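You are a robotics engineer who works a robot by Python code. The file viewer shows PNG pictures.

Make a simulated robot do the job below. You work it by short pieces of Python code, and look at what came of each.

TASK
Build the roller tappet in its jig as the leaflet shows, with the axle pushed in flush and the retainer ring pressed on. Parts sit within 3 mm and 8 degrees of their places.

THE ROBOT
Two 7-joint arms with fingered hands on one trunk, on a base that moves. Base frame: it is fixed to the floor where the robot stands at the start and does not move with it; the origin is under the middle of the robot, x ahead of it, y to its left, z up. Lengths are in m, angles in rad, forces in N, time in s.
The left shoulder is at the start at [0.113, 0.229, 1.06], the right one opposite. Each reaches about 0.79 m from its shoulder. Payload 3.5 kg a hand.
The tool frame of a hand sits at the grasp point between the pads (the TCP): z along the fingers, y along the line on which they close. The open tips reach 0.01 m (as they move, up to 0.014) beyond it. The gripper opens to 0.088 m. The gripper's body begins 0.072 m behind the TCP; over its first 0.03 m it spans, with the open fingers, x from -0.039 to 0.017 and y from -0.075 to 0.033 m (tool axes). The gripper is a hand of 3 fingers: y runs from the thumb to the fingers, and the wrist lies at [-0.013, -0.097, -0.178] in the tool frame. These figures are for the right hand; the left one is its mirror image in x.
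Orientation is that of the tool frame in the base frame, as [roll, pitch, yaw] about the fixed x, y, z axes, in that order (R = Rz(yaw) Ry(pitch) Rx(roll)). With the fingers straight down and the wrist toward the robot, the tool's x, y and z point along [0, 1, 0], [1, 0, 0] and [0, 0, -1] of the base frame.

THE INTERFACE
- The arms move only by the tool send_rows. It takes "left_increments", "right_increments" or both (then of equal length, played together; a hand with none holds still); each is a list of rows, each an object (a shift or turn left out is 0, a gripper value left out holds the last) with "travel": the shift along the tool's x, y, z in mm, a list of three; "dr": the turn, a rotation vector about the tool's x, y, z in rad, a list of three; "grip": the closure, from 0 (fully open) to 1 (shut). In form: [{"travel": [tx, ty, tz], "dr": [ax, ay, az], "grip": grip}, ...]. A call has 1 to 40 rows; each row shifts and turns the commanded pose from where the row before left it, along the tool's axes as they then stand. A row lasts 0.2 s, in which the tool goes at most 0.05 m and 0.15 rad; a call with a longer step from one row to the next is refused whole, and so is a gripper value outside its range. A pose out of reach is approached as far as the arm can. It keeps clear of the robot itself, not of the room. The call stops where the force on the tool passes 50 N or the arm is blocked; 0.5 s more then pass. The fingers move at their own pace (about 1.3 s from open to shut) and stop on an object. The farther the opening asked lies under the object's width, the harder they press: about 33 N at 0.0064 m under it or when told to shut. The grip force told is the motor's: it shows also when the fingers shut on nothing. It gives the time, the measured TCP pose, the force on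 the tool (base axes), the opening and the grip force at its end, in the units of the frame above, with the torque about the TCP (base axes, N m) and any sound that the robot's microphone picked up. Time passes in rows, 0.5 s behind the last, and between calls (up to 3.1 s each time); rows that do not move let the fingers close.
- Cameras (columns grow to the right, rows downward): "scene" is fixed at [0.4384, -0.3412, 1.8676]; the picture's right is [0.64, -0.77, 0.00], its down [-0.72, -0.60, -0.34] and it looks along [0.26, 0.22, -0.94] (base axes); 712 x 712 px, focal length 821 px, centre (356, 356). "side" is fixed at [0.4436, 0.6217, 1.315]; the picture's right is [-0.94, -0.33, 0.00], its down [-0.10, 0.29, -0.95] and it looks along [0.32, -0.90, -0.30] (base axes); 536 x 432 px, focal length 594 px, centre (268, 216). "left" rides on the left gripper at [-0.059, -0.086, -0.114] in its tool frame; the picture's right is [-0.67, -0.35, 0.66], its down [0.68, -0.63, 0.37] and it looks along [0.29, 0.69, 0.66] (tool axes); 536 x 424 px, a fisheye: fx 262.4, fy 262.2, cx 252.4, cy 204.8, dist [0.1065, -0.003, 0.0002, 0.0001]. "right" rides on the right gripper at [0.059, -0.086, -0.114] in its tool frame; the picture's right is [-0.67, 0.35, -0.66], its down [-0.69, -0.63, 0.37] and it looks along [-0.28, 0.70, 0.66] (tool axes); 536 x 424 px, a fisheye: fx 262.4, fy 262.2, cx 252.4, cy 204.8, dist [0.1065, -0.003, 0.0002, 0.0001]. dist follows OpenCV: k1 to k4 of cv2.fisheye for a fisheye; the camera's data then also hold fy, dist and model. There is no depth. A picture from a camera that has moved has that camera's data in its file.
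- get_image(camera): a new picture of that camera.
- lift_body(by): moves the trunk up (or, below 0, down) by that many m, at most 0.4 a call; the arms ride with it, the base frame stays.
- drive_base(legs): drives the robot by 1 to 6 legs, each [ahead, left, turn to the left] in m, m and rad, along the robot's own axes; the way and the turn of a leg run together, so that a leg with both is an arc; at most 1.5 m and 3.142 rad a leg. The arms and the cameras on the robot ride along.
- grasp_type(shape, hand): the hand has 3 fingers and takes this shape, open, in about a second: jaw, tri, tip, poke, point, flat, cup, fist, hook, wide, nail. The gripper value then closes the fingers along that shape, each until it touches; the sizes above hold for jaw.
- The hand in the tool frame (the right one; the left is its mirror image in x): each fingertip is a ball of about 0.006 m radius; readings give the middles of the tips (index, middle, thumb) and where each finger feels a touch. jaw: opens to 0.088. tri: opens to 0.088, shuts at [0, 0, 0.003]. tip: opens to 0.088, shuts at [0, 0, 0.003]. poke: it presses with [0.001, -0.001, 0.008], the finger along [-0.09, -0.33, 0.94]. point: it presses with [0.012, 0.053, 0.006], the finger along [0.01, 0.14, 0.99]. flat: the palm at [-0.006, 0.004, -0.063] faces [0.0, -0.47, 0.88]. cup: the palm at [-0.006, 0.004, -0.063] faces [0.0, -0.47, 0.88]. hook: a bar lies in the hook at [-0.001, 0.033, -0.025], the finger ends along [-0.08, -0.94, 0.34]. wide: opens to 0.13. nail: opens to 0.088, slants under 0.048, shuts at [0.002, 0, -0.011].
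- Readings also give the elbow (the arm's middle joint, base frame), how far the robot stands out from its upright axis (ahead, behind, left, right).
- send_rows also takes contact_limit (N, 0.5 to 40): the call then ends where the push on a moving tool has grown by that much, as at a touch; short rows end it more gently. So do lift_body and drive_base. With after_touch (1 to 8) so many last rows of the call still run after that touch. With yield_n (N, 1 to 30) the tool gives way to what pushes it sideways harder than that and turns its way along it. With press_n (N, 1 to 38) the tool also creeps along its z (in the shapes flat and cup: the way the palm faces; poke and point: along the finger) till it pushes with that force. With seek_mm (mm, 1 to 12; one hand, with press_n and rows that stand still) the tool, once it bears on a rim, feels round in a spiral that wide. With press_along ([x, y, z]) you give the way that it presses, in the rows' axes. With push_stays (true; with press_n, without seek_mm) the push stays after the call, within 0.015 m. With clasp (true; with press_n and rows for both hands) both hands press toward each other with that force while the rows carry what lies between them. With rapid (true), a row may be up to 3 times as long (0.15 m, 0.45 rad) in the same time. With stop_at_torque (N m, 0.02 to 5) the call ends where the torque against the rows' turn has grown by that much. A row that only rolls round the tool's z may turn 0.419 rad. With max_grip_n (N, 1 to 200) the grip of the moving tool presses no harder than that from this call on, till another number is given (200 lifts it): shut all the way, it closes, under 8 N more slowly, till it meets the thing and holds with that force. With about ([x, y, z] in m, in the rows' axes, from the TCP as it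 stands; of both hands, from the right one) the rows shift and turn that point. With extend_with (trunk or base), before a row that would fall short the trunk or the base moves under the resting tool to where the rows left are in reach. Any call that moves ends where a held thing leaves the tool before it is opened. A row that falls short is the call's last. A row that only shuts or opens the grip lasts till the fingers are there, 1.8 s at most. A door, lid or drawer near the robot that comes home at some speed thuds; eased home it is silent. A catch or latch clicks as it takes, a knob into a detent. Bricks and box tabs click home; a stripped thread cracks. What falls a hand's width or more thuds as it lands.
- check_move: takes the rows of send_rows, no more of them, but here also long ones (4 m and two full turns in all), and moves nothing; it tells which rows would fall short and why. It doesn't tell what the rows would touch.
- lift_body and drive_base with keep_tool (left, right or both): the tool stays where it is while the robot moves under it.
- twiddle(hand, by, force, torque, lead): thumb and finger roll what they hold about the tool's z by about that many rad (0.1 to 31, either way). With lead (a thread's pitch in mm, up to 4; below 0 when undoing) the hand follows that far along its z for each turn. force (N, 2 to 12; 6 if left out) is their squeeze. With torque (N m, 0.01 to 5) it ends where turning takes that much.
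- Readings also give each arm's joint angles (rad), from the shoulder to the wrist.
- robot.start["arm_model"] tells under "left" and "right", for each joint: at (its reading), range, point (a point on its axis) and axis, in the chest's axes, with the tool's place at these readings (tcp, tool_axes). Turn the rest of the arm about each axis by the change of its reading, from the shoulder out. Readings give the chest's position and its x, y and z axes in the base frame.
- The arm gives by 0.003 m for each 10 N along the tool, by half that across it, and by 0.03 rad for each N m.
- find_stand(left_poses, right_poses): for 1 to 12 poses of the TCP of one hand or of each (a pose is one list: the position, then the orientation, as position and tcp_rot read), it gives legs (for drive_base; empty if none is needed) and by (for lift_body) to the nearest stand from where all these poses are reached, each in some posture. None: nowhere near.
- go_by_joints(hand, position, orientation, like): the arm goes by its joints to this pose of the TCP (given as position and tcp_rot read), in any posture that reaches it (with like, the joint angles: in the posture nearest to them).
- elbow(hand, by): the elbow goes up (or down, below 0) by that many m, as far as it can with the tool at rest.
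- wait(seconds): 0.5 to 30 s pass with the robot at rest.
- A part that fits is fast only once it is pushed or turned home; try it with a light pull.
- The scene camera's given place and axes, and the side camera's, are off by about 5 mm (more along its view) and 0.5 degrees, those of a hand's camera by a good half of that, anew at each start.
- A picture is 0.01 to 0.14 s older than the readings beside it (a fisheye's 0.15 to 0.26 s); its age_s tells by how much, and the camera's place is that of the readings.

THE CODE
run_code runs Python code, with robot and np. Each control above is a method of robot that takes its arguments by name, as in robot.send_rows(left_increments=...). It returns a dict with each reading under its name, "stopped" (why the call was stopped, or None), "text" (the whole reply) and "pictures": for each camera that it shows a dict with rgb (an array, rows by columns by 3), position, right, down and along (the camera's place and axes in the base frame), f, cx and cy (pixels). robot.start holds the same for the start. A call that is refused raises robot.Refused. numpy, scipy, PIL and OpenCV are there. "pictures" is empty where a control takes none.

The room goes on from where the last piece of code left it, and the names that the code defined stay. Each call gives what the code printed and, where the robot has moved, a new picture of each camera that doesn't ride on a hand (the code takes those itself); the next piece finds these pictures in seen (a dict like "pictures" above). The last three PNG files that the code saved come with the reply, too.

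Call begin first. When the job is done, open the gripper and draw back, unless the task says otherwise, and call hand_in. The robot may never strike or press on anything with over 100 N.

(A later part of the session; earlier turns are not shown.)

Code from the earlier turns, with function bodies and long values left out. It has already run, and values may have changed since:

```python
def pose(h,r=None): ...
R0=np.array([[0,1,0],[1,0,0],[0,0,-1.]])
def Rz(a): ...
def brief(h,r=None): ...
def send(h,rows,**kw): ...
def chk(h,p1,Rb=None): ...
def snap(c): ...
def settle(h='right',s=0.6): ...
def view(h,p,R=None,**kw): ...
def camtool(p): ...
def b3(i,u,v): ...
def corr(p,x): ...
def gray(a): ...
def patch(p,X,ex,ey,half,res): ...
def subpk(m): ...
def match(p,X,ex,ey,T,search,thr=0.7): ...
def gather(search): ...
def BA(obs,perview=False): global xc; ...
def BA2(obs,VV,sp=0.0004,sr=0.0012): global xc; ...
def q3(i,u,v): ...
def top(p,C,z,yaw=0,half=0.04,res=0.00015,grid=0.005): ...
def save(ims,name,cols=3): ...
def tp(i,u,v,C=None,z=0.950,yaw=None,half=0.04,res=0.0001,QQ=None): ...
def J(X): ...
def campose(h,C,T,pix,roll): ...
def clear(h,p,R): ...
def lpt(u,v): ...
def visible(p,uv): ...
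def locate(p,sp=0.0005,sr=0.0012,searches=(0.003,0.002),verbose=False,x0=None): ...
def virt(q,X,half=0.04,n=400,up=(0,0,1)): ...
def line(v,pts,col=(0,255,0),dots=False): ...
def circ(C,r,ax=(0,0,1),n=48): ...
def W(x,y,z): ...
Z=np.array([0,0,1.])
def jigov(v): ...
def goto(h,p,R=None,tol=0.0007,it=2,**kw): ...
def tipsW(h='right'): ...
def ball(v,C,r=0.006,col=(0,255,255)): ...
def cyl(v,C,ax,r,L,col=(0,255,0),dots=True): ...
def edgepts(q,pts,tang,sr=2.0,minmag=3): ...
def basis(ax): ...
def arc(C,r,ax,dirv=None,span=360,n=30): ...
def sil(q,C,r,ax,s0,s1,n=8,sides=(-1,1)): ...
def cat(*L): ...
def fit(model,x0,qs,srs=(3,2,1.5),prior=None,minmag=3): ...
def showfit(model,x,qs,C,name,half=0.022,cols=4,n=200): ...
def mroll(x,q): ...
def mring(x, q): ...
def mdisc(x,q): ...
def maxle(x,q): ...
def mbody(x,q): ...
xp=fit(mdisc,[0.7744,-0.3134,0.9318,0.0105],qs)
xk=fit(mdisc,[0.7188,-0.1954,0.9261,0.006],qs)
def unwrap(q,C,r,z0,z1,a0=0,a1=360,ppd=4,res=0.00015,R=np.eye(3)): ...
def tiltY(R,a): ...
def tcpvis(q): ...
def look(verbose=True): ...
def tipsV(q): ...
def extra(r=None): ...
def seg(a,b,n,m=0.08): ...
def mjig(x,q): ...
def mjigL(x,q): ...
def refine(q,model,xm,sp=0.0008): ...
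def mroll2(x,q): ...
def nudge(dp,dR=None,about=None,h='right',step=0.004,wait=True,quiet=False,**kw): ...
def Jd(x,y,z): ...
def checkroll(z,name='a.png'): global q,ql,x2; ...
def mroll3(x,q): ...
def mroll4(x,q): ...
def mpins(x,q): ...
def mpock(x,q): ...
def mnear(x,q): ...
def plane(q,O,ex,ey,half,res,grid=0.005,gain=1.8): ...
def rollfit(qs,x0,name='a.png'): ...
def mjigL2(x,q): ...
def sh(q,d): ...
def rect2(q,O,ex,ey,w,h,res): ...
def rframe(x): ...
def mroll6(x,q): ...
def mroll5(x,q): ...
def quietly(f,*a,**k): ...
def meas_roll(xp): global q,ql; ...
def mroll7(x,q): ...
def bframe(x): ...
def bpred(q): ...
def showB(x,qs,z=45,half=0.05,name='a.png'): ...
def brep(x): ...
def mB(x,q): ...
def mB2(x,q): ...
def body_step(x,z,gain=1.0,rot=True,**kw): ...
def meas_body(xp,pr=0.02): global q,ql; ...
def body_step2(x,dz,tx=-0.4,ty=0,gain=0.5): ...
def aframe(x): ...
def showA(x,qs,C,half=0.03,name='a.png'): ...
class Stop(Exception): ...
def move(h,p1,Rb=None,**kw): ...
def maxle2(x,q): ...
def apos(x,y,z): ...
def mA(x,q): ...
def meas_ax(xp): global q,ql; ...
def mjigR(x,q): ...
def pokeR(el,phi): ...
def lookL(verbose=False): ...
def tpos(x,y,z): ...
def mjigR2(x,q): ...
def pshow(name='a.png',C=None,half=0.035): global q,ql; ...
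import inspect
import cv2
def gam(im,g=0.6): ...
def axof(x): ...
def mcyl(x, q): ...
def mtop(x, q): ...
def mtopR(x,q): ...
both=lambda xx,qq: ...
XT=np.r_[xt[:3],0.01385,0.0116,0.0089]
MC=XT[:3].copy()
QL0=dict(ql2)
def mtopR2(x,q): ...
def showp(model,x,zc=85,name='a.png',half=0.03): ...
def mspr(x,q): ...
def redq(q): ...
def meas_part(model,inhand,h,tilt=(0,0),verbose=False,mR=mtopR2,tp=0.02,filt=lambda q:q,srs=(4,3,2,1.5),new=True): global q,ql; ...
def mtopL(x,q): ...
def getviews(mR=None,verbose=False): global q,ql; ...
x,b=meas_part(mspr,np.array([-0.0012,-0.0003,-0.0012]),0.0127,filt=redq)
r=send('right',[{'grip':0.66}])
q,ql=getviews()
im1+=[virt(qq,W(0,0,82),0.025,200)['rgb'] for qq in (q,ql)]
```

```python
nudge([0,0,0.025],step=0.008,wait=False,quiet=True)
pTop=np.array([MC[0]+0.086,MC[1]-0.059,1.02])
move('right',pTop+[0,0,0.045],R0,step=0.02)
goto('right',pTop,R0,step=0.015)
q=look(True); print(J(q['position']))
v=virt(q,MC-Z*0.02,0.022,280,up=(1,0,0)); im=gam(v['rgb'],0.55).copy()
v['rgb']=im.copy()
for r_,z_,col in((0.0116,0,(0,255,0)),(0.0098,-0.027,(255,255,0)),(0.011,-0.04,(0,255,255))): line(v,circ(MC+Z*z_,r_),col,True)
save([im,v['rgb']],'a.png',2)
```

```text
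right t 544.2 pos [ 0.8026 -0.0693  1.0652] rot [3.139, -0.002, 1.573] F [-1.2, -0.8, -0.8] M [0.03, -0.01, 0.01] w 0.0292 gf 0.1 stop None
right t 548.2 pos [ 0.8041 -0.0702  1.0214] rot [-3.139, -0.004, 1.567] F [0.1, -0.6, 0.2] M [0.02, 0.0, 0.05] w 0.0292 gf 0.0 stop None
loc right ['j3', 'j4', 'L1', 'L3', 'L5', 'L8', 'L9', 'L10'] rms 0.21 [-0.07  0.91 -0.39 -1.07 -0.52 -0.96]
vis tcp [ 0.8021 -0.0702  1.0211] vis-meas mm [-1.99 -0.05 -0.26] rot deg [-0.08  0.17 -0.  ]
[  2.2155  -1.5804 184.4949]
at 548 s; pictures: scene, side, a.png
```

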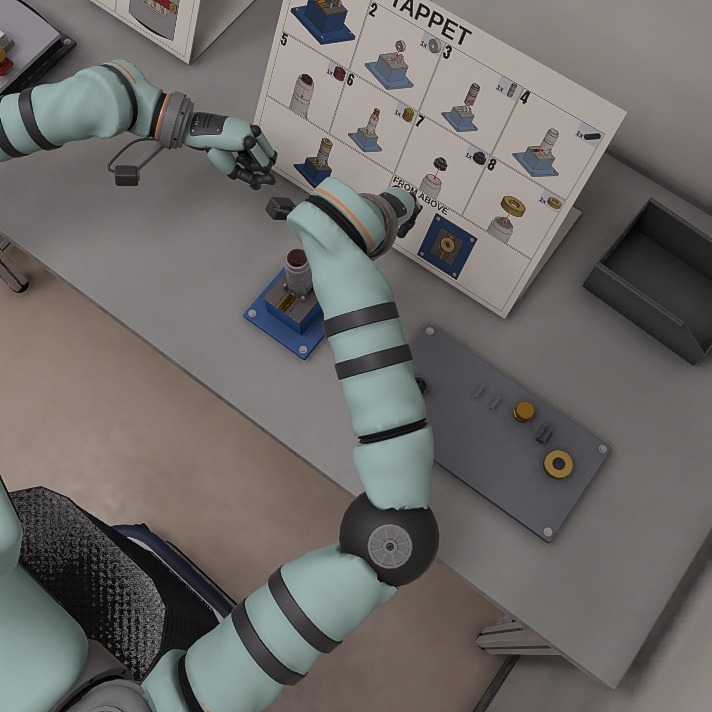

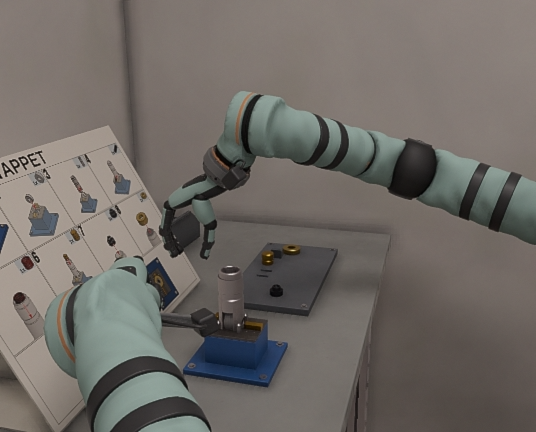

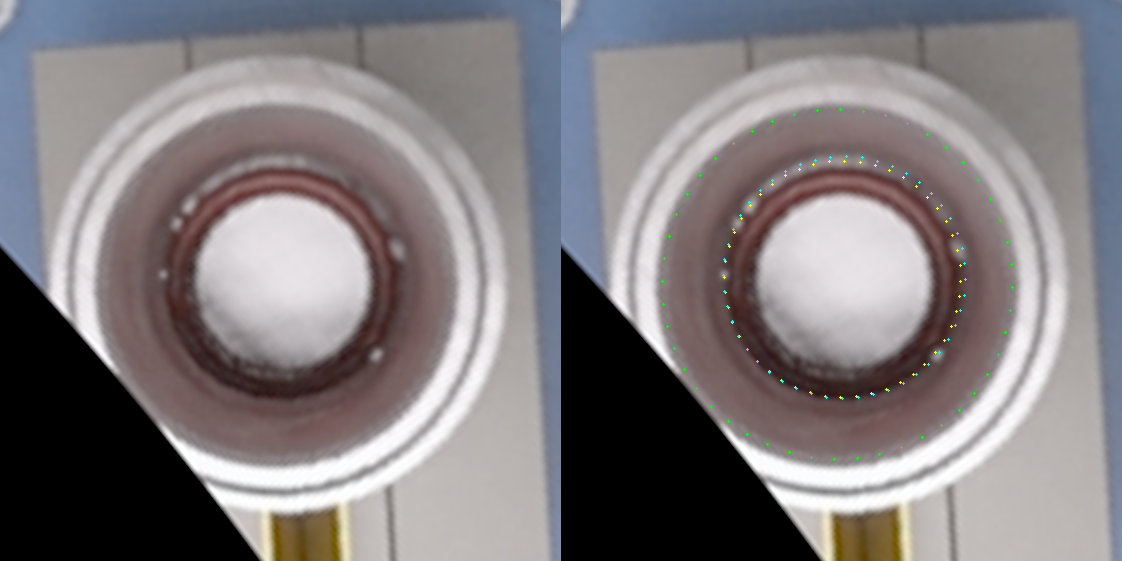

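```python
move('right',pTop+[0,-0.02,0.035],R0,step=0.015,quiet=True)
move('right',np.array([xp[0],xp[1],1.0]),R0,step=0.03,grip=0.60,quiet=True)
goto('right',np.array([xp[0],xp[1],0.955]),R0,step=0.015); extra()
q=look(True)
x0=np.r_[xp[:3],0,0,0.0107,0.0195]
x=fit(mcyl,x0,[q],(3,2,1.5),prior=[.003,.003,.00001,1e-5,1e-5,.002,.002]); xpl=x.copy()
print('part - vp (mm)',(x[:3]-q['vp'])*1000); print((tipsV(q)-x[:3])*1000)
v=virt(q,x[:3]-Z*0.005,0.03,250)
save([v['rgb']]+showfit(mcyl,x,[q],x[:3]-Z*0.005,None,half=0.03,n=250),'a.png',2)
```

```text
right t 555.5 pos [ 0.7719 -0.3122  0.9541] rot [-3.14, 0.001, 1.563] F [0.1, 0.5, 0.1] M [-0.02, -0.02, -0.02] w 0.0342 gf 0.0 stop None
   right_mean force: [-0.45, 0.37, 0.27]
   right_fingertips: [[0.0071, 0.0239, 0.0032], [-0.0081, 0.0228, 0.0031], [-0.0009, -0.0237, 0.0016]]
loc right [] rms 0.00 [0. 0. 0. 0. 0. 0.]
vis tcp [ 0.772  -0.3121  0.9537] vis-meas mm [ 0.15  0.14 -0.38] rot deg [-0.07  0.04  0.22]
fit n 52 med 0.19 [ 0.7742 -0.3128  0.9319 -0.     -0.      0.0108  0.0182]
part - vp (mm) [  2.1382  -0.7314 -21.8376]
[[ 21.7831   7.7282  18.5674]
 [ 20.6227  -7.4677  18.7046]
 [-25.8455  -0.0765  20.2931]]
at 555 s; pictures: scene, side, a.png
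```

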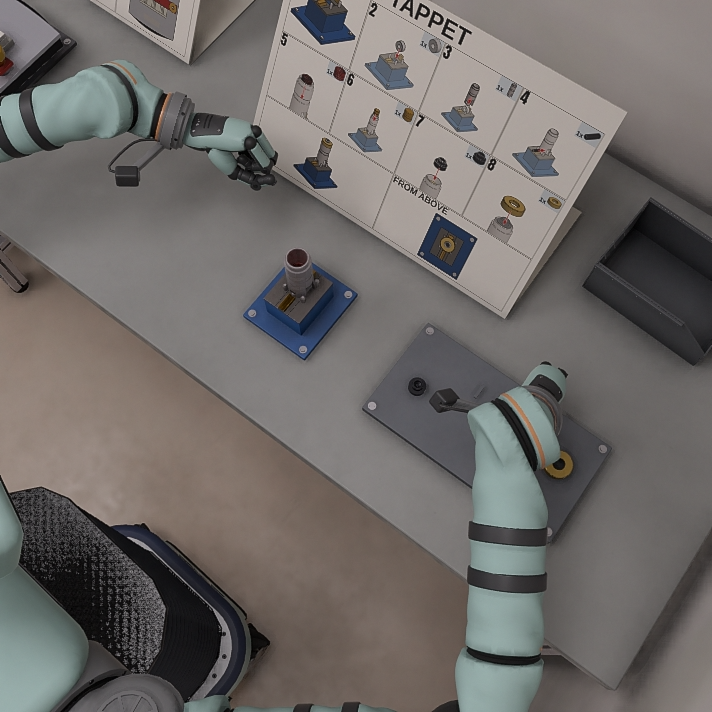

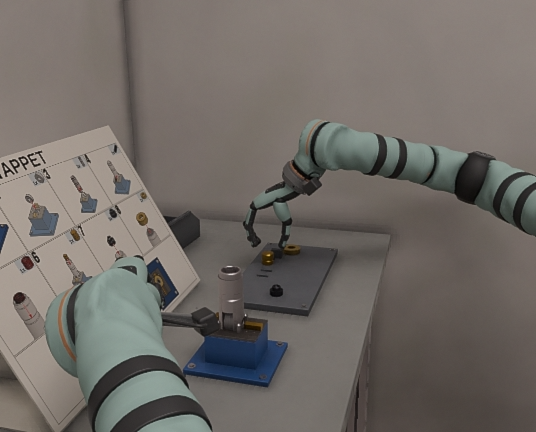

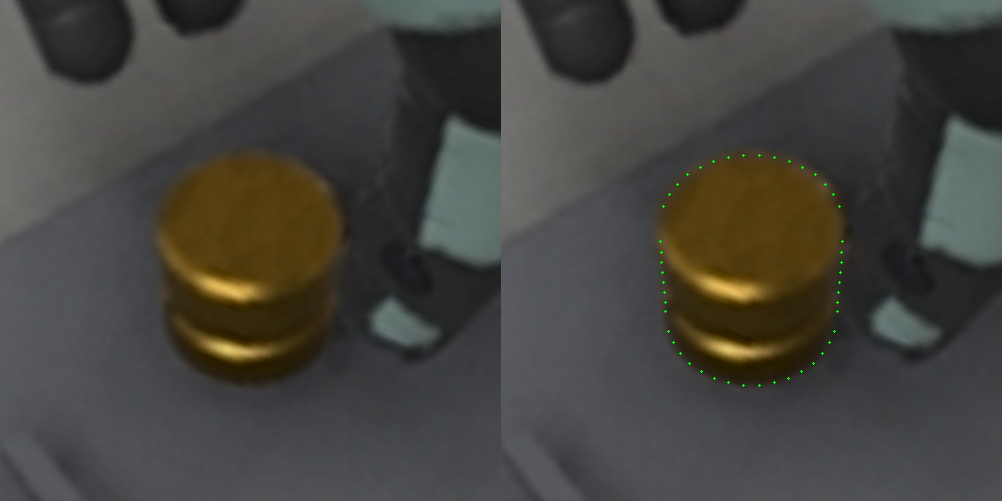

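```python
def rel(model,x0,pr):
    global q
    q=look(False)
    x=quietly(fit,model,x0,[q],(3,2,1.5),prior=pr)
    d=(x[:3]-q['vp'])*1000;print('part-vp',d.round(2),'vp',q['vp']);return x,d
PR=[.003,.003,.00001,1e-5,1e-5,1e-5,1e-5]
want=np.array([-0.3,-0.4,1.0])
x,d=rel(mcyl,xpl,PR)
nudge((d-want)/1000+[0,0,0.010],dR=R0@pose('right')[1].T,step=0.004,contact_limit=3)
x,d=rel(mcyl,xpl,PR)
nudge((d-want)/1000*[0.7,0.7,1],step=0.003,contact_limit=3)
x,d=rel(mcyl,xpl,PR)
im1=showfit(mcyl,x,[q],x[:3],None,half=0.035,n=250)
if np.abs(d-want).max()<1.6:
    r=send('right',[{'grip':1.0}],max_grip_n=6); settle('right',0.8); brief('right'); extra()
    x,d=rel(mcyl,x,PR)
    im1+=showfit(mcyl,x,[q],x[:3],None,half=0.035,n=250)
save(im1,'a.png',len(im1))
```

```text
part-vp [  2.1   -0.78 -21.84] vp [ 0.772  -0.3121  0.9537]
right t 557.4 pos [ 0.7747 -0.3131  0.9404] rot [-3.137, 0.0, 1.576] F [0.3, 0.0, 0.1] M [0.01, -0.03, -0.01] w 0.0342 gf 0.0 stop None
   meanF [-0.09, -0.05, -0.12]
part-vp [ 0.41 -0.26 -9.37] vp [ 0.7754 -0.314   0.9413]
right t 559.1 pos [ 0.7738 -0.3138  0.9313] rot [-3.137, 0.0, 1.574] F [0.3, 0.9, 0.4] M [0.01, 0.0, -0.02] w 0.0342 gf 0.0 stop None
   meanF [-0.21, 0.14, -0.03]
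part-vp [ 0.44 -0.05  0.48] vp [ 0.7744 -0.3129  0.9314]
right t 561.2 pos [ 0.7739 -0.3137  0.9312] rot [-3.137, 0.0, 1.576] F [-0.2, 0.5, 0.3] M [0.02, -0.04, 0.03] w 0.0165 gf 6.2 stop None
   right_mean force: [-0.03, 0.39, 0.41]
   right_fingertips: [[0.0069, 0.0133, 0.0043], [-0.0081, 0.0128, 0.0037], [0.0, -0.0151, 0.0025]]
   right_touch: [[0.0046, 0.0106, 0.0033], [-0.0048, 0.01, 0.0031], [0.0004, -0.011, 0.0025]]
part-vp [ 0.07 -0.48  0.47] vp [ 0.7746 -0.3129  0.9314]
at 561 s; pictures: scene, side, a.png
```

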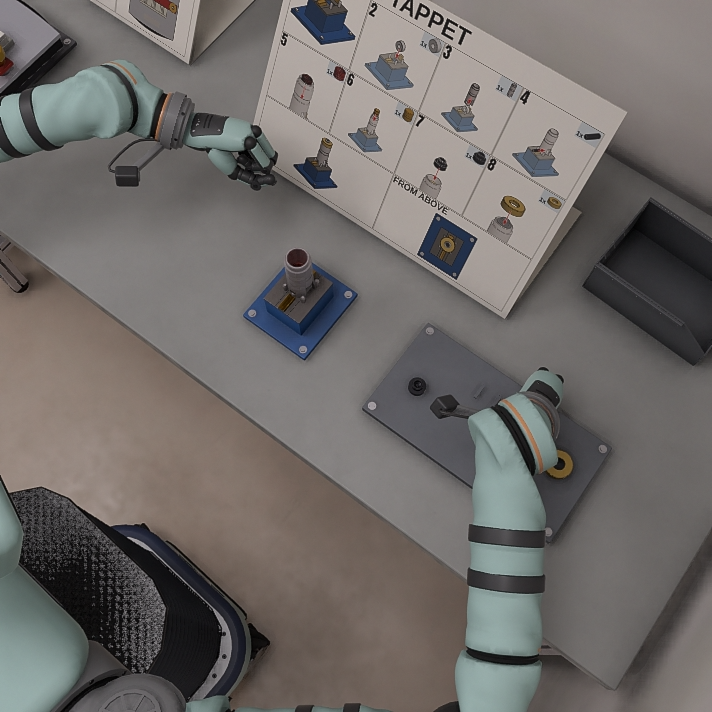

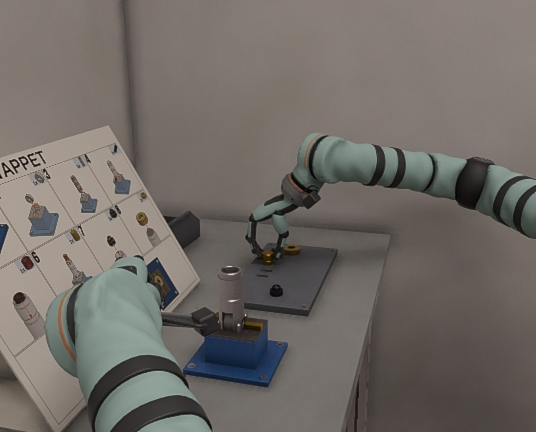

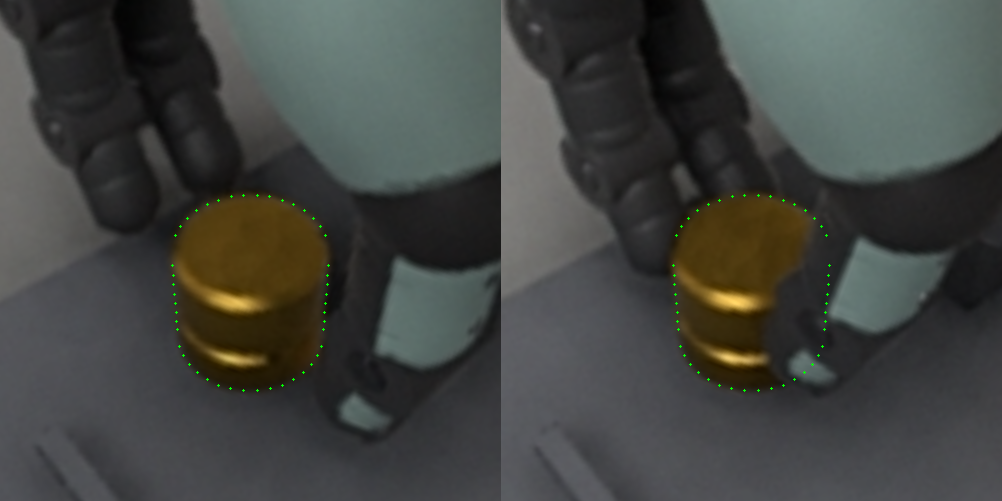

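```python
nudge([0,0,0.025],step=0.005); extra()
p,R=pose('right')
move('right',np.array([p[0]-0.02,p[1]+0.02,1.072]),R0,step=0.02,quiet=True)
move('right',np.array([MC[0],MC[1]+0.001,1.072]),R0,step=0.02,quiet=True)
goto('right',np.array([MC[0],MC[1]+0.001,1.059]),R0,step=0.005); extra()
def yelq(q):
    q2=dict(q);a=q['rgb'].astype(float);r=np.clip((a[...,0]-a[...,2])/(a.sum(2)+30)*400,0,110).astype(np.uint8);q2['rgb']=np.dstack([r,r,r]);return q2
def mpl(x,q):
    C=x[:3];ax=axof(x);r=0.0108;h=0.0185;d=q['position']-C;d[2]=0
    if q['cam']=='left':
        return cat(sil(q,C,r,ax,-h*0.95,-h*0.68,10),arc(C-ax*h,r,ax,d,110,10),arc(C,r,ax,-d,80,8))
    return cat(arc(C,r,ax,Rz(35)@-d,120,16),sil(q,C,r,ax,-h*0.9,-h*0.1,8,(-1,)),arc(C-ax*h,r,ax,Rz(-35)@d,85,12))
IH=np.array([0.0,-0.0005,-0.0005])
x,b=meas_part(mpl,IH,0.0185,verbose=True,srs=(3,2,1.5))
x2,b2=meas_part(mpl,IH,0.0185,filt=yelq,new=False,srs=(3,2,1.5))
showp(mpl,x,zc=92)
```

```text
right t 563.4 pos [ 0.7746 -0.3135  0.9576] rot [-3.137, 0.0, 1.576] F [-0.3, -0.1, -0.1] M [-0.01, 0.02, -0.01] w 0.0164 gf 6.4 stop None
   meanF [0.22, 0.06, -0.25]
   right_mean force: [0.22, 0.06, -0.25]
   right_fingertips: [[0.0069, 0.0133, 0.0043], [-0.0081, 0.0128, 0.0037], [0.0, -0.0151, 0.0025]]
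   right_touch: [[0.005, 0.0097, 0.0042], [-0.0059, 0.0101, 0.0033], [-0.0001, -0.0109, 0.0023]]
right t 572.6 pos [ 0.7144 -0.009   1.058 ] rot [-3.139, -0.003, 1.57] F [0.1, -0.1, -0.1] M [0.02, -0.01, 0.0] w 0.0162 gf 5.9 stop None
   right_mean force: [0.34, -0.05, -0.32]
   right_fingertips: [[0.0072, 0.0135, 0.0042], [-0.0081, 0.0128, 0.0037], [0.0008, -0.015, 0.0014]]
   right_touch: [[0.0049, 0.0098, 0.0042], [-0.0048, 0.0097, 0.0028], [-0.0001, -0.0094, 0.0018]]
left shift mm [-0.02 -0.01  0.01] (np.float64(0.08314657211303711), np.float64(-0.04347425699234009), np.float32(0.9989997))
bottom-mouth [-0.77  1.17 12.83] tilt [ 0.3 -1.5] in hand [-0.08  0.09  0.97] F [0.34, -0.05, -0.32]
bottom-mouth [ 0.32 -0.14 11.68] tilt [0.4 1.4] in hand [ 1.02 -0.31 -0.19] F [0.34, -0.05, -0.32]
at 573 s; pictures: scene, side, a.png
```

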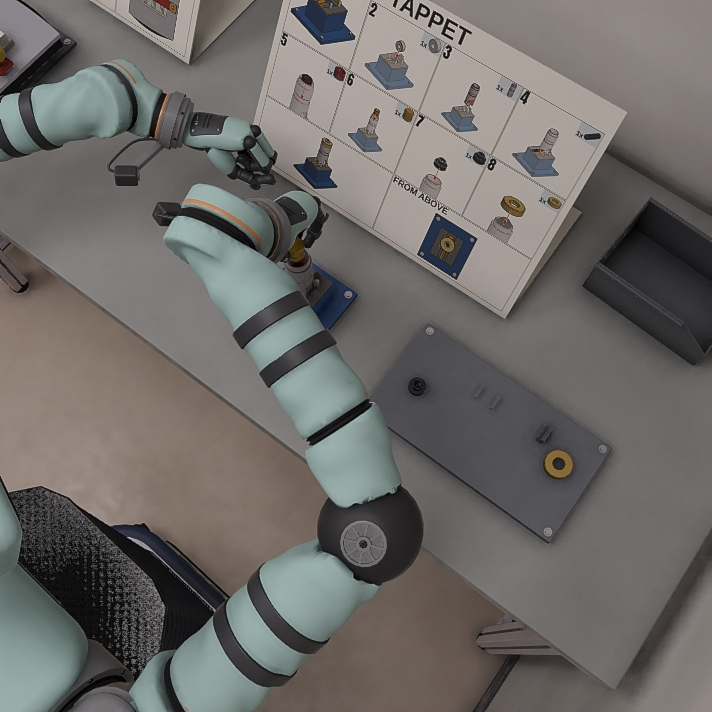

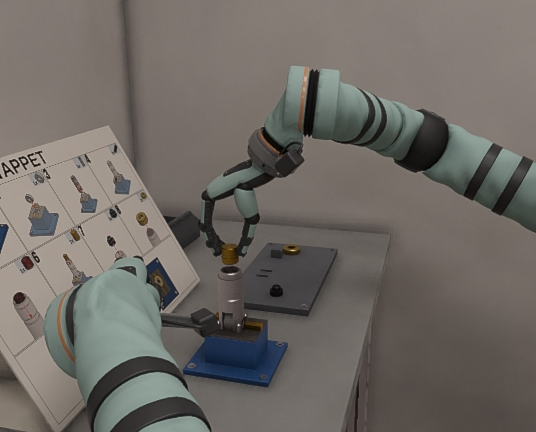

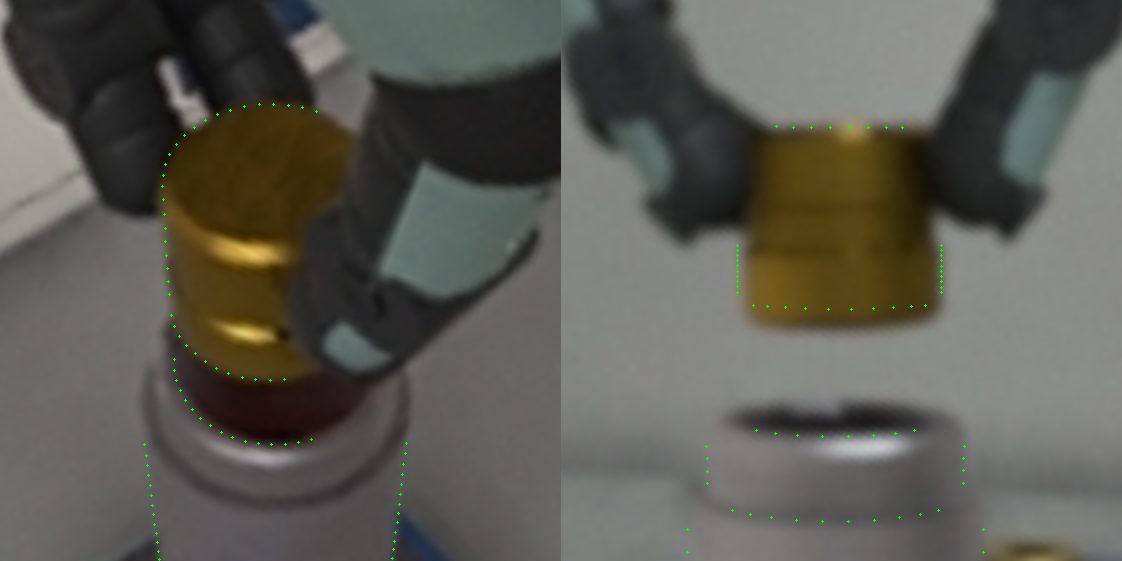

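```python
HP=0.0203
def mpl(x,q):
    C=x[:3];ax=axof(x);r=0.0108;h=HP;d=q['position']-C;d[2]=0
    if q['cam']=='left':
        return cat(sil(q,C,r,ax,-h*0.9,-h*0.66,12),arc(C-ax*h,r-0.0005,ax,d,100,10),arc(C,r-0.001,ax,-d,80,8))
    return cat(arc(C-ax*0.001,r,ax,Rz(35)@-d,120,14),sil(q,C,r,ax,-h*0.9,-h*0.1,10,(-1,)),arc(C-ax*(h-0.001),r,ax,Rz(-35)@d,85,12))
IH=np.array([0.0,-0.0,0.001])
x,b=meas_part(mpl,IH,HP,new=False,srs=(3,2,1.5))
x2,b2=meas_part(mpl,IH,HP,filt=yelq,new=False,srs=(3,2,1.5))
im1=showfit(lambda xx,qq: cat(mtopR2(XT,qq),mpl(x,qq)),x,[q,ql],W(0,0,90),None,half=0.027,n=250)
IH=x[:3]-q['vp']
bb=(b+b2)/2
nudge(np.r_[-0.7*bb[:2],-(bb[2]-3)]/1000,step=0.003,contact_limit=2)
x,b=meas_part(mpl,IH,HP,srs=(3,2,1.5))
x2,b2=meas_part(mpl,IH,HP,filt=yelq,new=False,srs=(3,2,1.5))
im1+=showfit(lambda xx,qq: cat(mtopR2(XT,qq),mpl(x,qq)),x,[q,ql],W(0,0,85),None,half=0.027,n=250)
save(im1,'a.png',2)
```

```text
bottom-mouth [-0.71  0.66 10.87] tilt [1.4 0.3] in hand [0.37 0.15 0.81] F [0.34, -0.05, -0.32]
bottom-mouth [ 0.04  0.6  10.79] tilt [ 2.6 -3.3] in hand [ 1.54 -1.16  0.68] F [0.34, -0.05, -0.32]
right t 574.1 pos [ 0.7143 -0.0094  1.0513] rot [-3.139, -0.005, 1.57] F [-0.4, 1.2, -1.2] M [0.02, 0.0, 0.01] w 0.0162 gf 6.3 stop None
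   meanF [0.0, -0.07, -0.81]
bottom-mouth [-1.19  0.44  3.65] tilt [3.6 0.3] in hand [0.8  0.1  0.73] F [0.0, -0.07, -0.81]
bottom-mouth [-0.33 -0.31  3.42] tilt [ 7.  -1.4] in hand [ 2.87 -1.26  0.39] F [0.0, -0.07, -0.81]
at 574 s; pictures: scene, side, a.png
```

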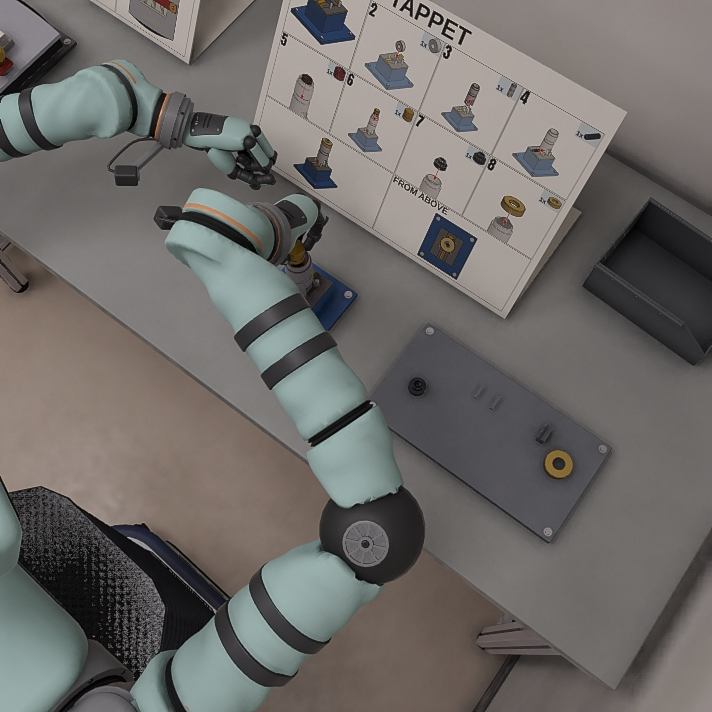

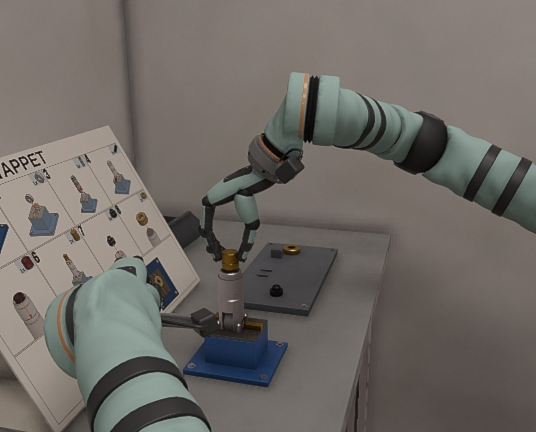

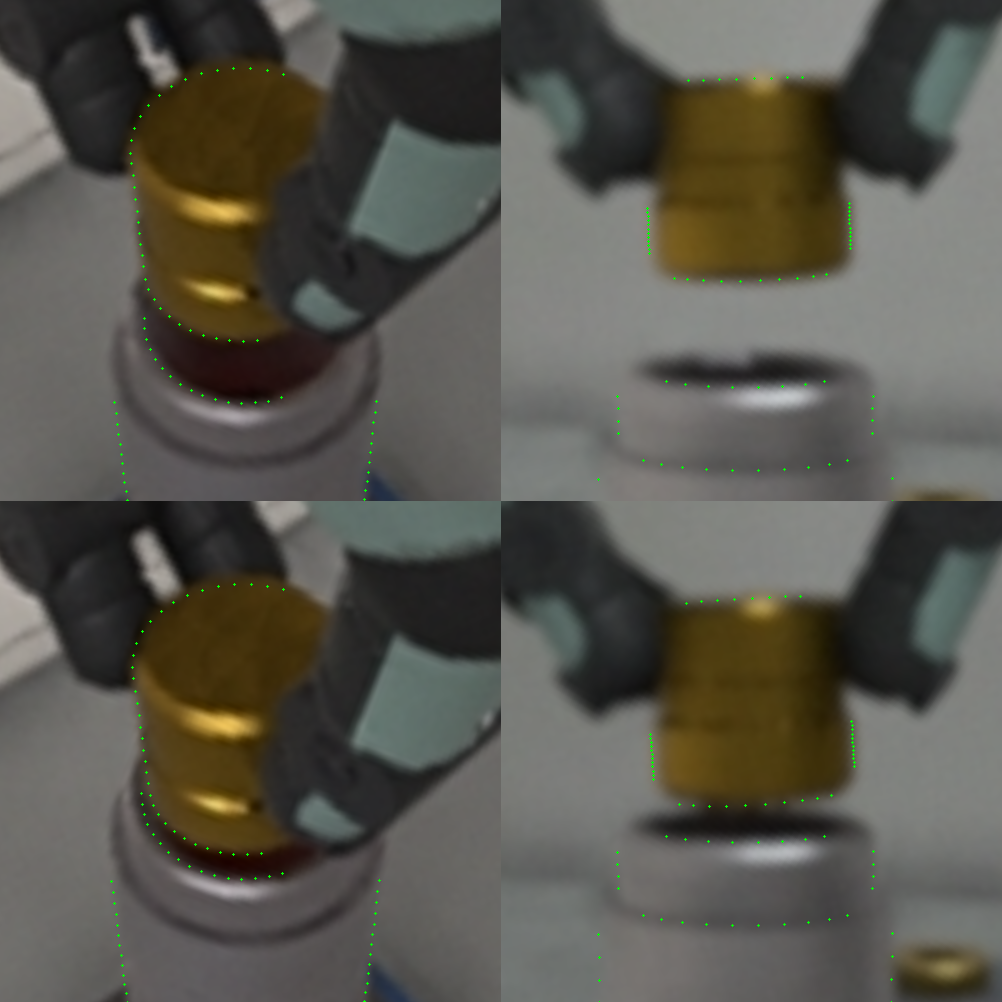

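```python
nudge([0.0008,-0.0002,-0.002],step=0.001,contact_limit=2)
x,b=meas_part(mpl,IH,HP,srs=(2,1.5),tp=0.01)
im1=showfit(lambda xx,qq: cat(mtopR2(XT,qq),mpl(x,qq)),x,[q,ql],W(0,0,85),None,half=0.027,n=250)
if np.hypot(*b[:2])<1.0:
    r=nudge(np.r_[-0.4*b[:2],-4.0]/1000,step=0.001,contact_limit=2)
    q,ql=getviews()
    im1+=[virt(qq,W(0,0,85),0.027,250)['rgb'] for qq in (q,ql)]
save(im1,'a.png',2)
```

```text
right t 575.7 pos [ 0.7147 -0.0088  1.0484] rot [-3.139, -0.005, 1.57] F [0.2, 0.7, -1.0] M [0.0, -0.03, -0.03] w 0.0168 gf 6.0 stop None
   meanF [0.16, -0.17, -0.63]
bottom-mouth [-1.3   0.3   1.72] tilt [ 4.1 -2.2] in hand [ 0.55 -0.93  1.19] F [0.16, -0.17, -0.63]
at 576 s; pictures: scene, side, a.png
```

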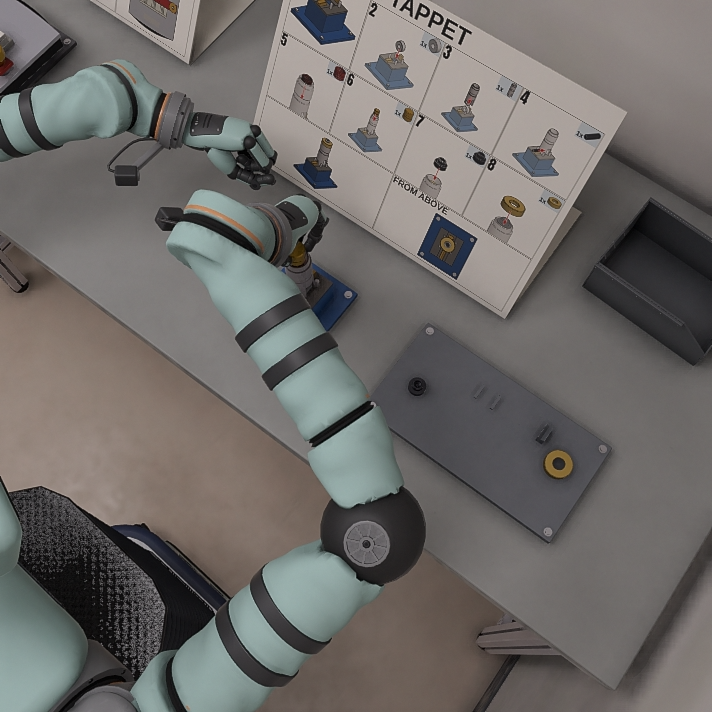

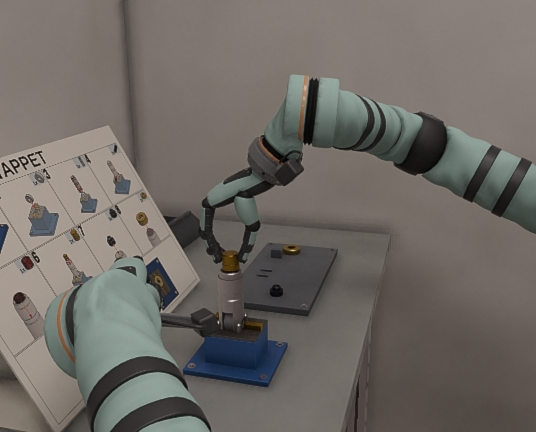

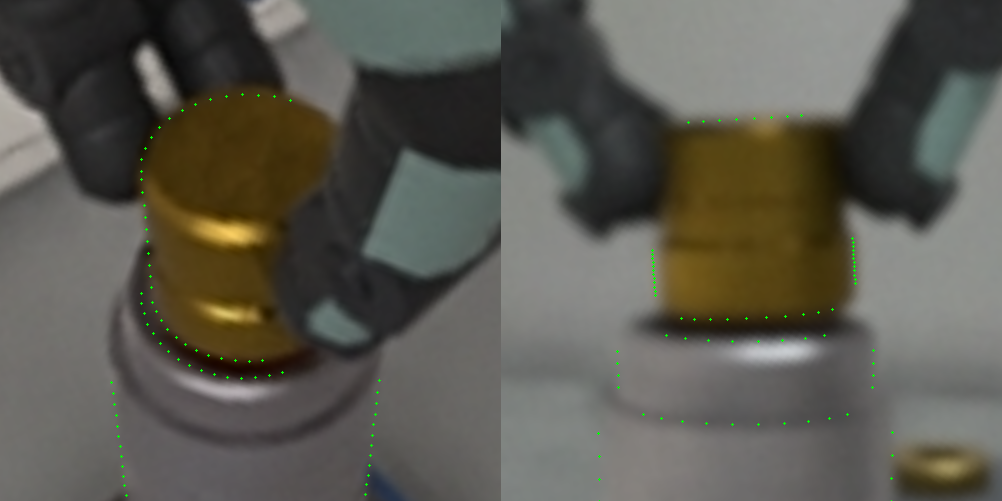

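```python
for i in range(3):
    nudge(np.r_[-0.8*b[0],-0.5*b[1],0]/1000,step=0.001,contact_limit=2,quiet=True)
    x,b=meas_part(mpl,IH,HP,srs=(2,1.5),tp=0.003,tilt=(0.02,0))
    if np.hypot(*b[:2])<0.6: break
im1=showfit(lambda xx,qq: cat(mtopR2(XT,qq),mpl(x,qq)),x,[q,ql],W(0,0,85),None,half=0.027,n=250)
if np.hypot(*b[:2])<0.9:
    r=nudge(np.r_[-0.3*b[:2],-4.0]/1000,step=0.001,contact_limit=2)
    q,ql=getviews()
    im1+=[virt(qq,W(0,0,85),0.027,250)['rgb'] for qq in (q,ql)]
save(im1,'a.png',2)
```

```text
bottom-mouth [ 0.56 -0.51  1.13] tilt [ 1.2 -0.1] in hand [-0.06  0.09  1.27] F [0.27, 0.03, -0.57]
bottom-mouth [ 0.43 -0.46  0.28] tilt [1.2 0.1] in hand [-0.17  0.17  0.39] F [0.13, 0.37, -0.86]
bottom-mouth [-0.27 -0.04  1.39] tilt [ 1.2 -0. ] in hand [-0.2   0.24  1.11] F [-0.15, 0.27, -0.77]
right t 581.0 pos [ 0.716  -0.013   1.0444] rot [-3.139, -0.003, 1.57] F [0.6, 1.1, 0.3] M [0.0, -0.01, 0.0] w 0.0164 gf 4.1 stop None
   meanF [0.18, -0.11, -1.06]
at 581 s; pictures: scene, side, a.png
```

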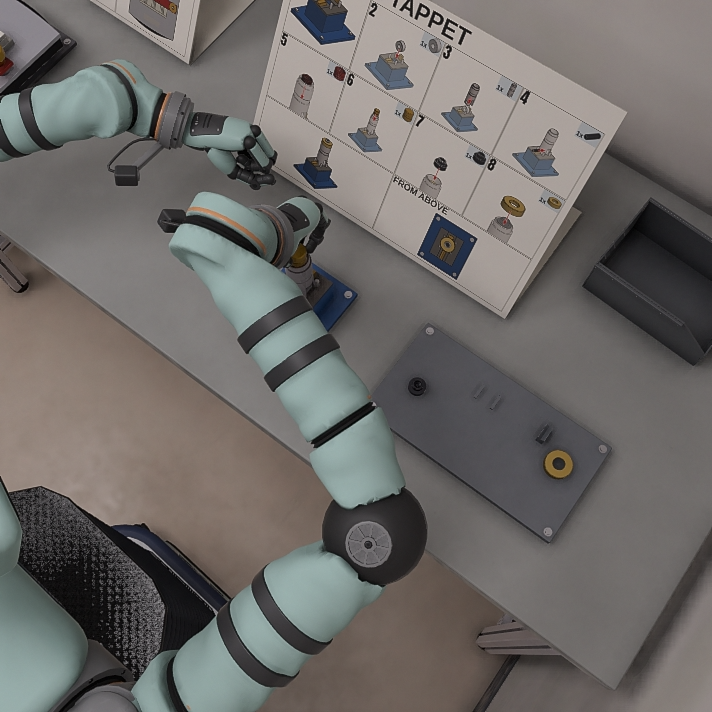

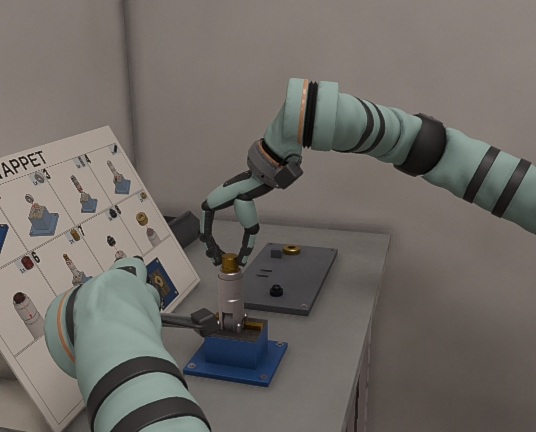

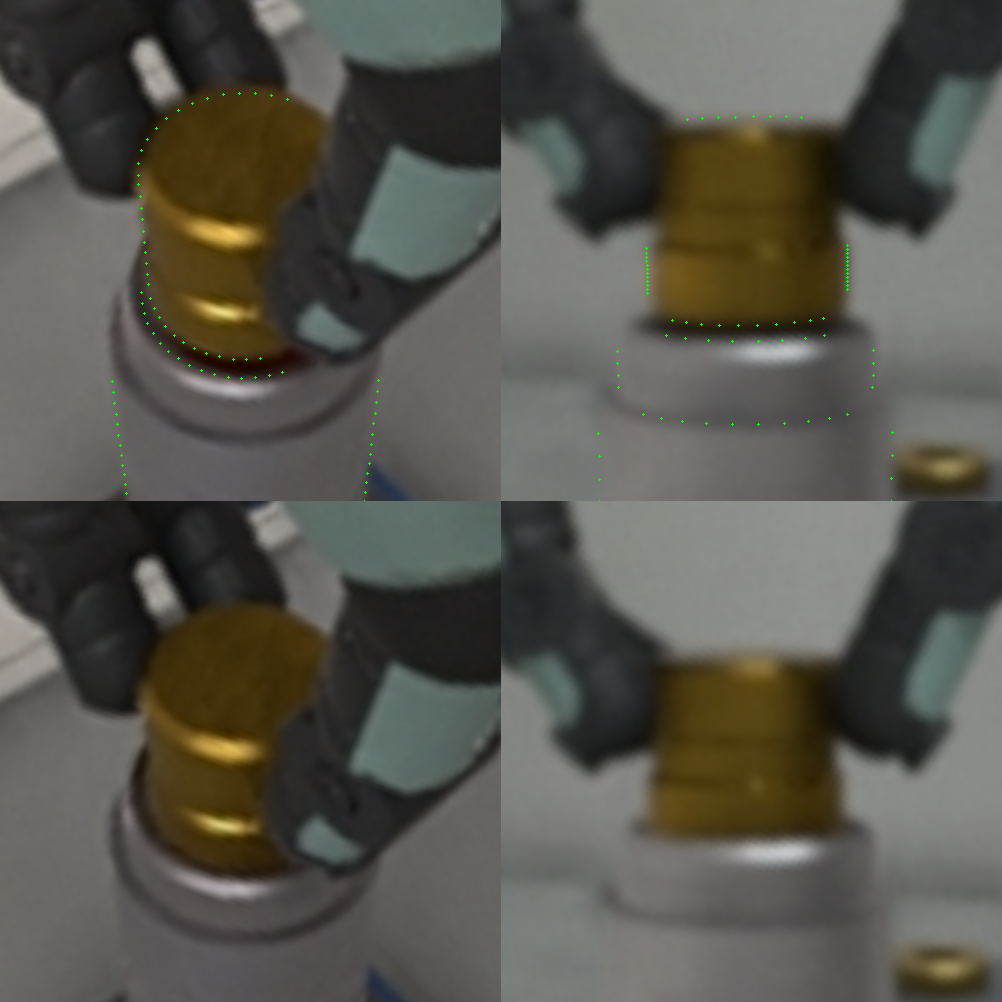

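```python
r=nudge([-0.0002,0.0003,-0.005],step=0.001,contact_limit=2.5); extra()
q,ql=getviews()
im1=[virt(qq,W(0,0,82),0.027,200)['rgb'] for qq in (q,ql)]
if J(q['vp'])[2]<91.5:
    r=send('right',[{'grip':0.64}]); settle('right',0.8); brief('right'); extra()
    q,ql=getviews()
    im1+=[virt(qq,W(0,0,82),0.027,200)['rgb'] for qq in (q,ql)]
save(im1,'a.png',2)
```

```text
right t 583.0 pos [ 0.7162 -0.0109  1.0391] rot [-3.139, -0.003, 1.57] F [0.5, -0.1, -0.4] M [-0.01, 0.02, -0.05] w 0.0164 gf 4.9 stop None
   meanF [-0.2, 0.07, -0.69]
   right_mean force: [-0.2, 0.07, -0.69]
   right_fingertips: [[0.0086, 0.0131, 0.0031], [-0.0081, 0.0128, 0.0037], [0.0005, -0.0158, 0.0021]]
   right_touch: [[0.0049, 0.0091, 0.0032], [-0.0052, 0.009, 0.0026], [-0.0013, -0.0113, 0.0017]]
right t 585.2 pos [ 0.7161 -0.0109  1.0393] rot [-3.139, -0.003, 1.57] F [0.1, 0.5, 0.0] M [-0.01, 0.01, -0.01] w 0.0296 gf 0.0 stop None
   right_mean force: [0.04, -0.06, 0.13]
   right_fingertips: [[0.0082, 0.0222, 0.0042], [-0.0083, 0.0213, 0.0043], [0.0002, -0.0238, 0.0034]]
at 585 s; pictures: scene, side, a.png
```

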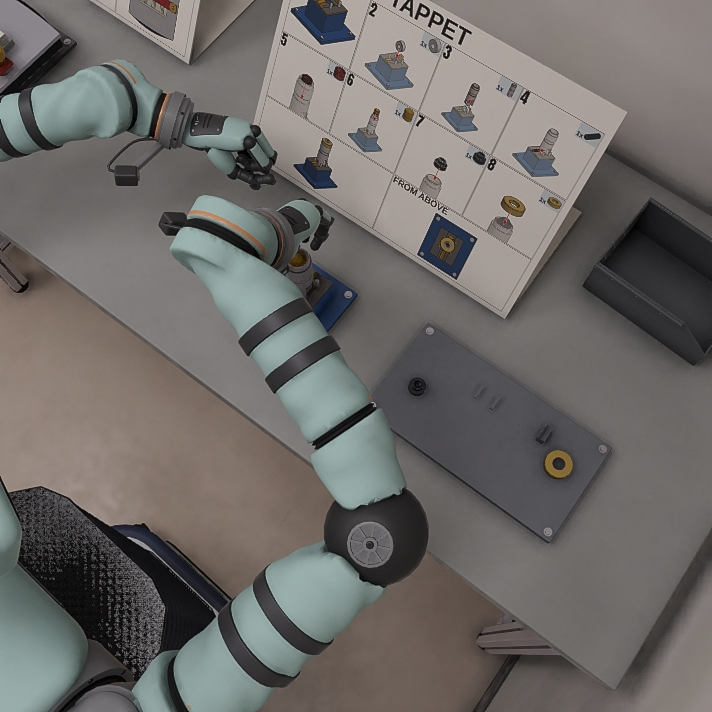

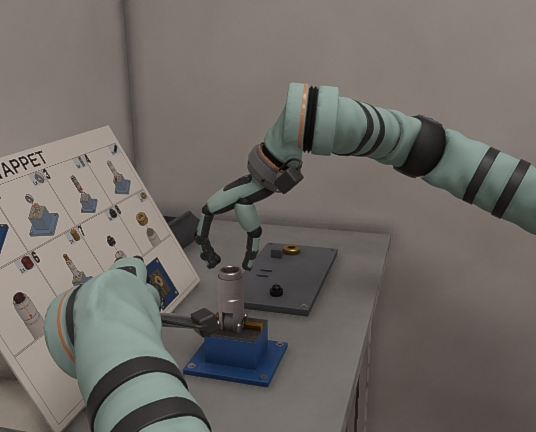

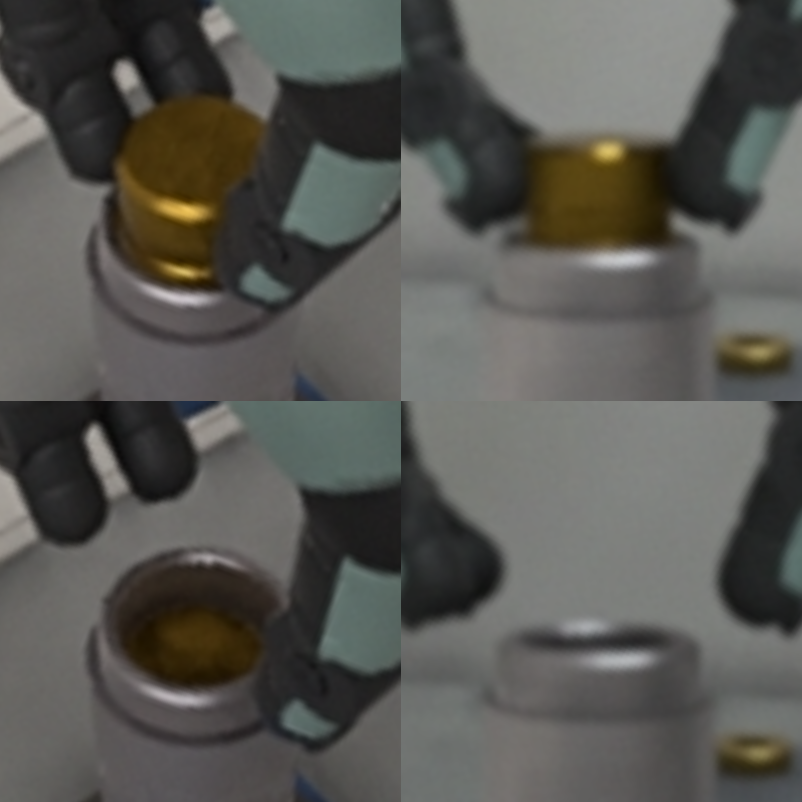

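```python
def mdeep(x,q):
    C=np.r_[MC[:2],x[0]];d=q['position']-C;d[2]=0
    return arc(C,0.0105,Z,-d,100,20)
xd=fit(mdeep,[MC[2]-0.009],[yelq(q)],(4,3,2)); print('plunger top under rim',(xd[0]-MC[2])*1000)
im1=showfit(mdeep,xd,[q],MC,None,half=0.02,n=250)
nudge([0,0,0.025],step=0.008,wait=False,quiet=True)
move('right',np.array([xk[0],xk[1]+0.06,1.06]),R0,step=0.03,quiet=True)
move('right',np.array([xk[0],xk[1],1.0]),R0,step=0.03,quiet=True)
goto('right',np.array([xk[0]+0.0,xk[1]+0.0,0.948]),R0,step=0.015); extra()
q=look(True)
v=virt(q,np.r_[xk[:2],0.92],0.02,250); im1.append(gam(v['rgb'],0.5))
l=dict(QL0); l['rgb']=snap('left')['rgb']
im1.append(gam(virt(l,np.r_[xk[:2],0.92],0.03,250)['rgb'],0.6))
im1.append(gam(virt(q,W(0,0,0),0.03,250)['rgb'],0.6))
save(im1,'a.png',2)
```

```text
fit n 20 med 0.21 [1.018]
plunger top under rim -9.167261883431088
right t 592.9 pos [ 0.7183 -0.1958  0.9487] rot [-3.139, 0.006, 1.572] F [0.3, -0.3, 0.2] M [-0.01, 0.01, 0.03] w 0.0296 gf 0.1 stop None
   right_mean force: [0.0, -0.05, 0.06]
   right_fingertips: [[0.0082, 0.0222, 0.0042], [-0.0083, 0.0213, 0.0043], [0.0002, -0.0238, 0.0034]]
loc right ['L4', 'L6', 'L11'] rms 0.09 [-0.17  0.38 -0.22 -0.25 -0.13  0.07]
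vis tcp [ 0.7193 -0.1946  0.949 ] vis-meas mm [1.02 1.24 0.35] rot deg [ 0.1  -0.03 -0.1 ]
at 593 s; pictures: scene, side, a.png
```

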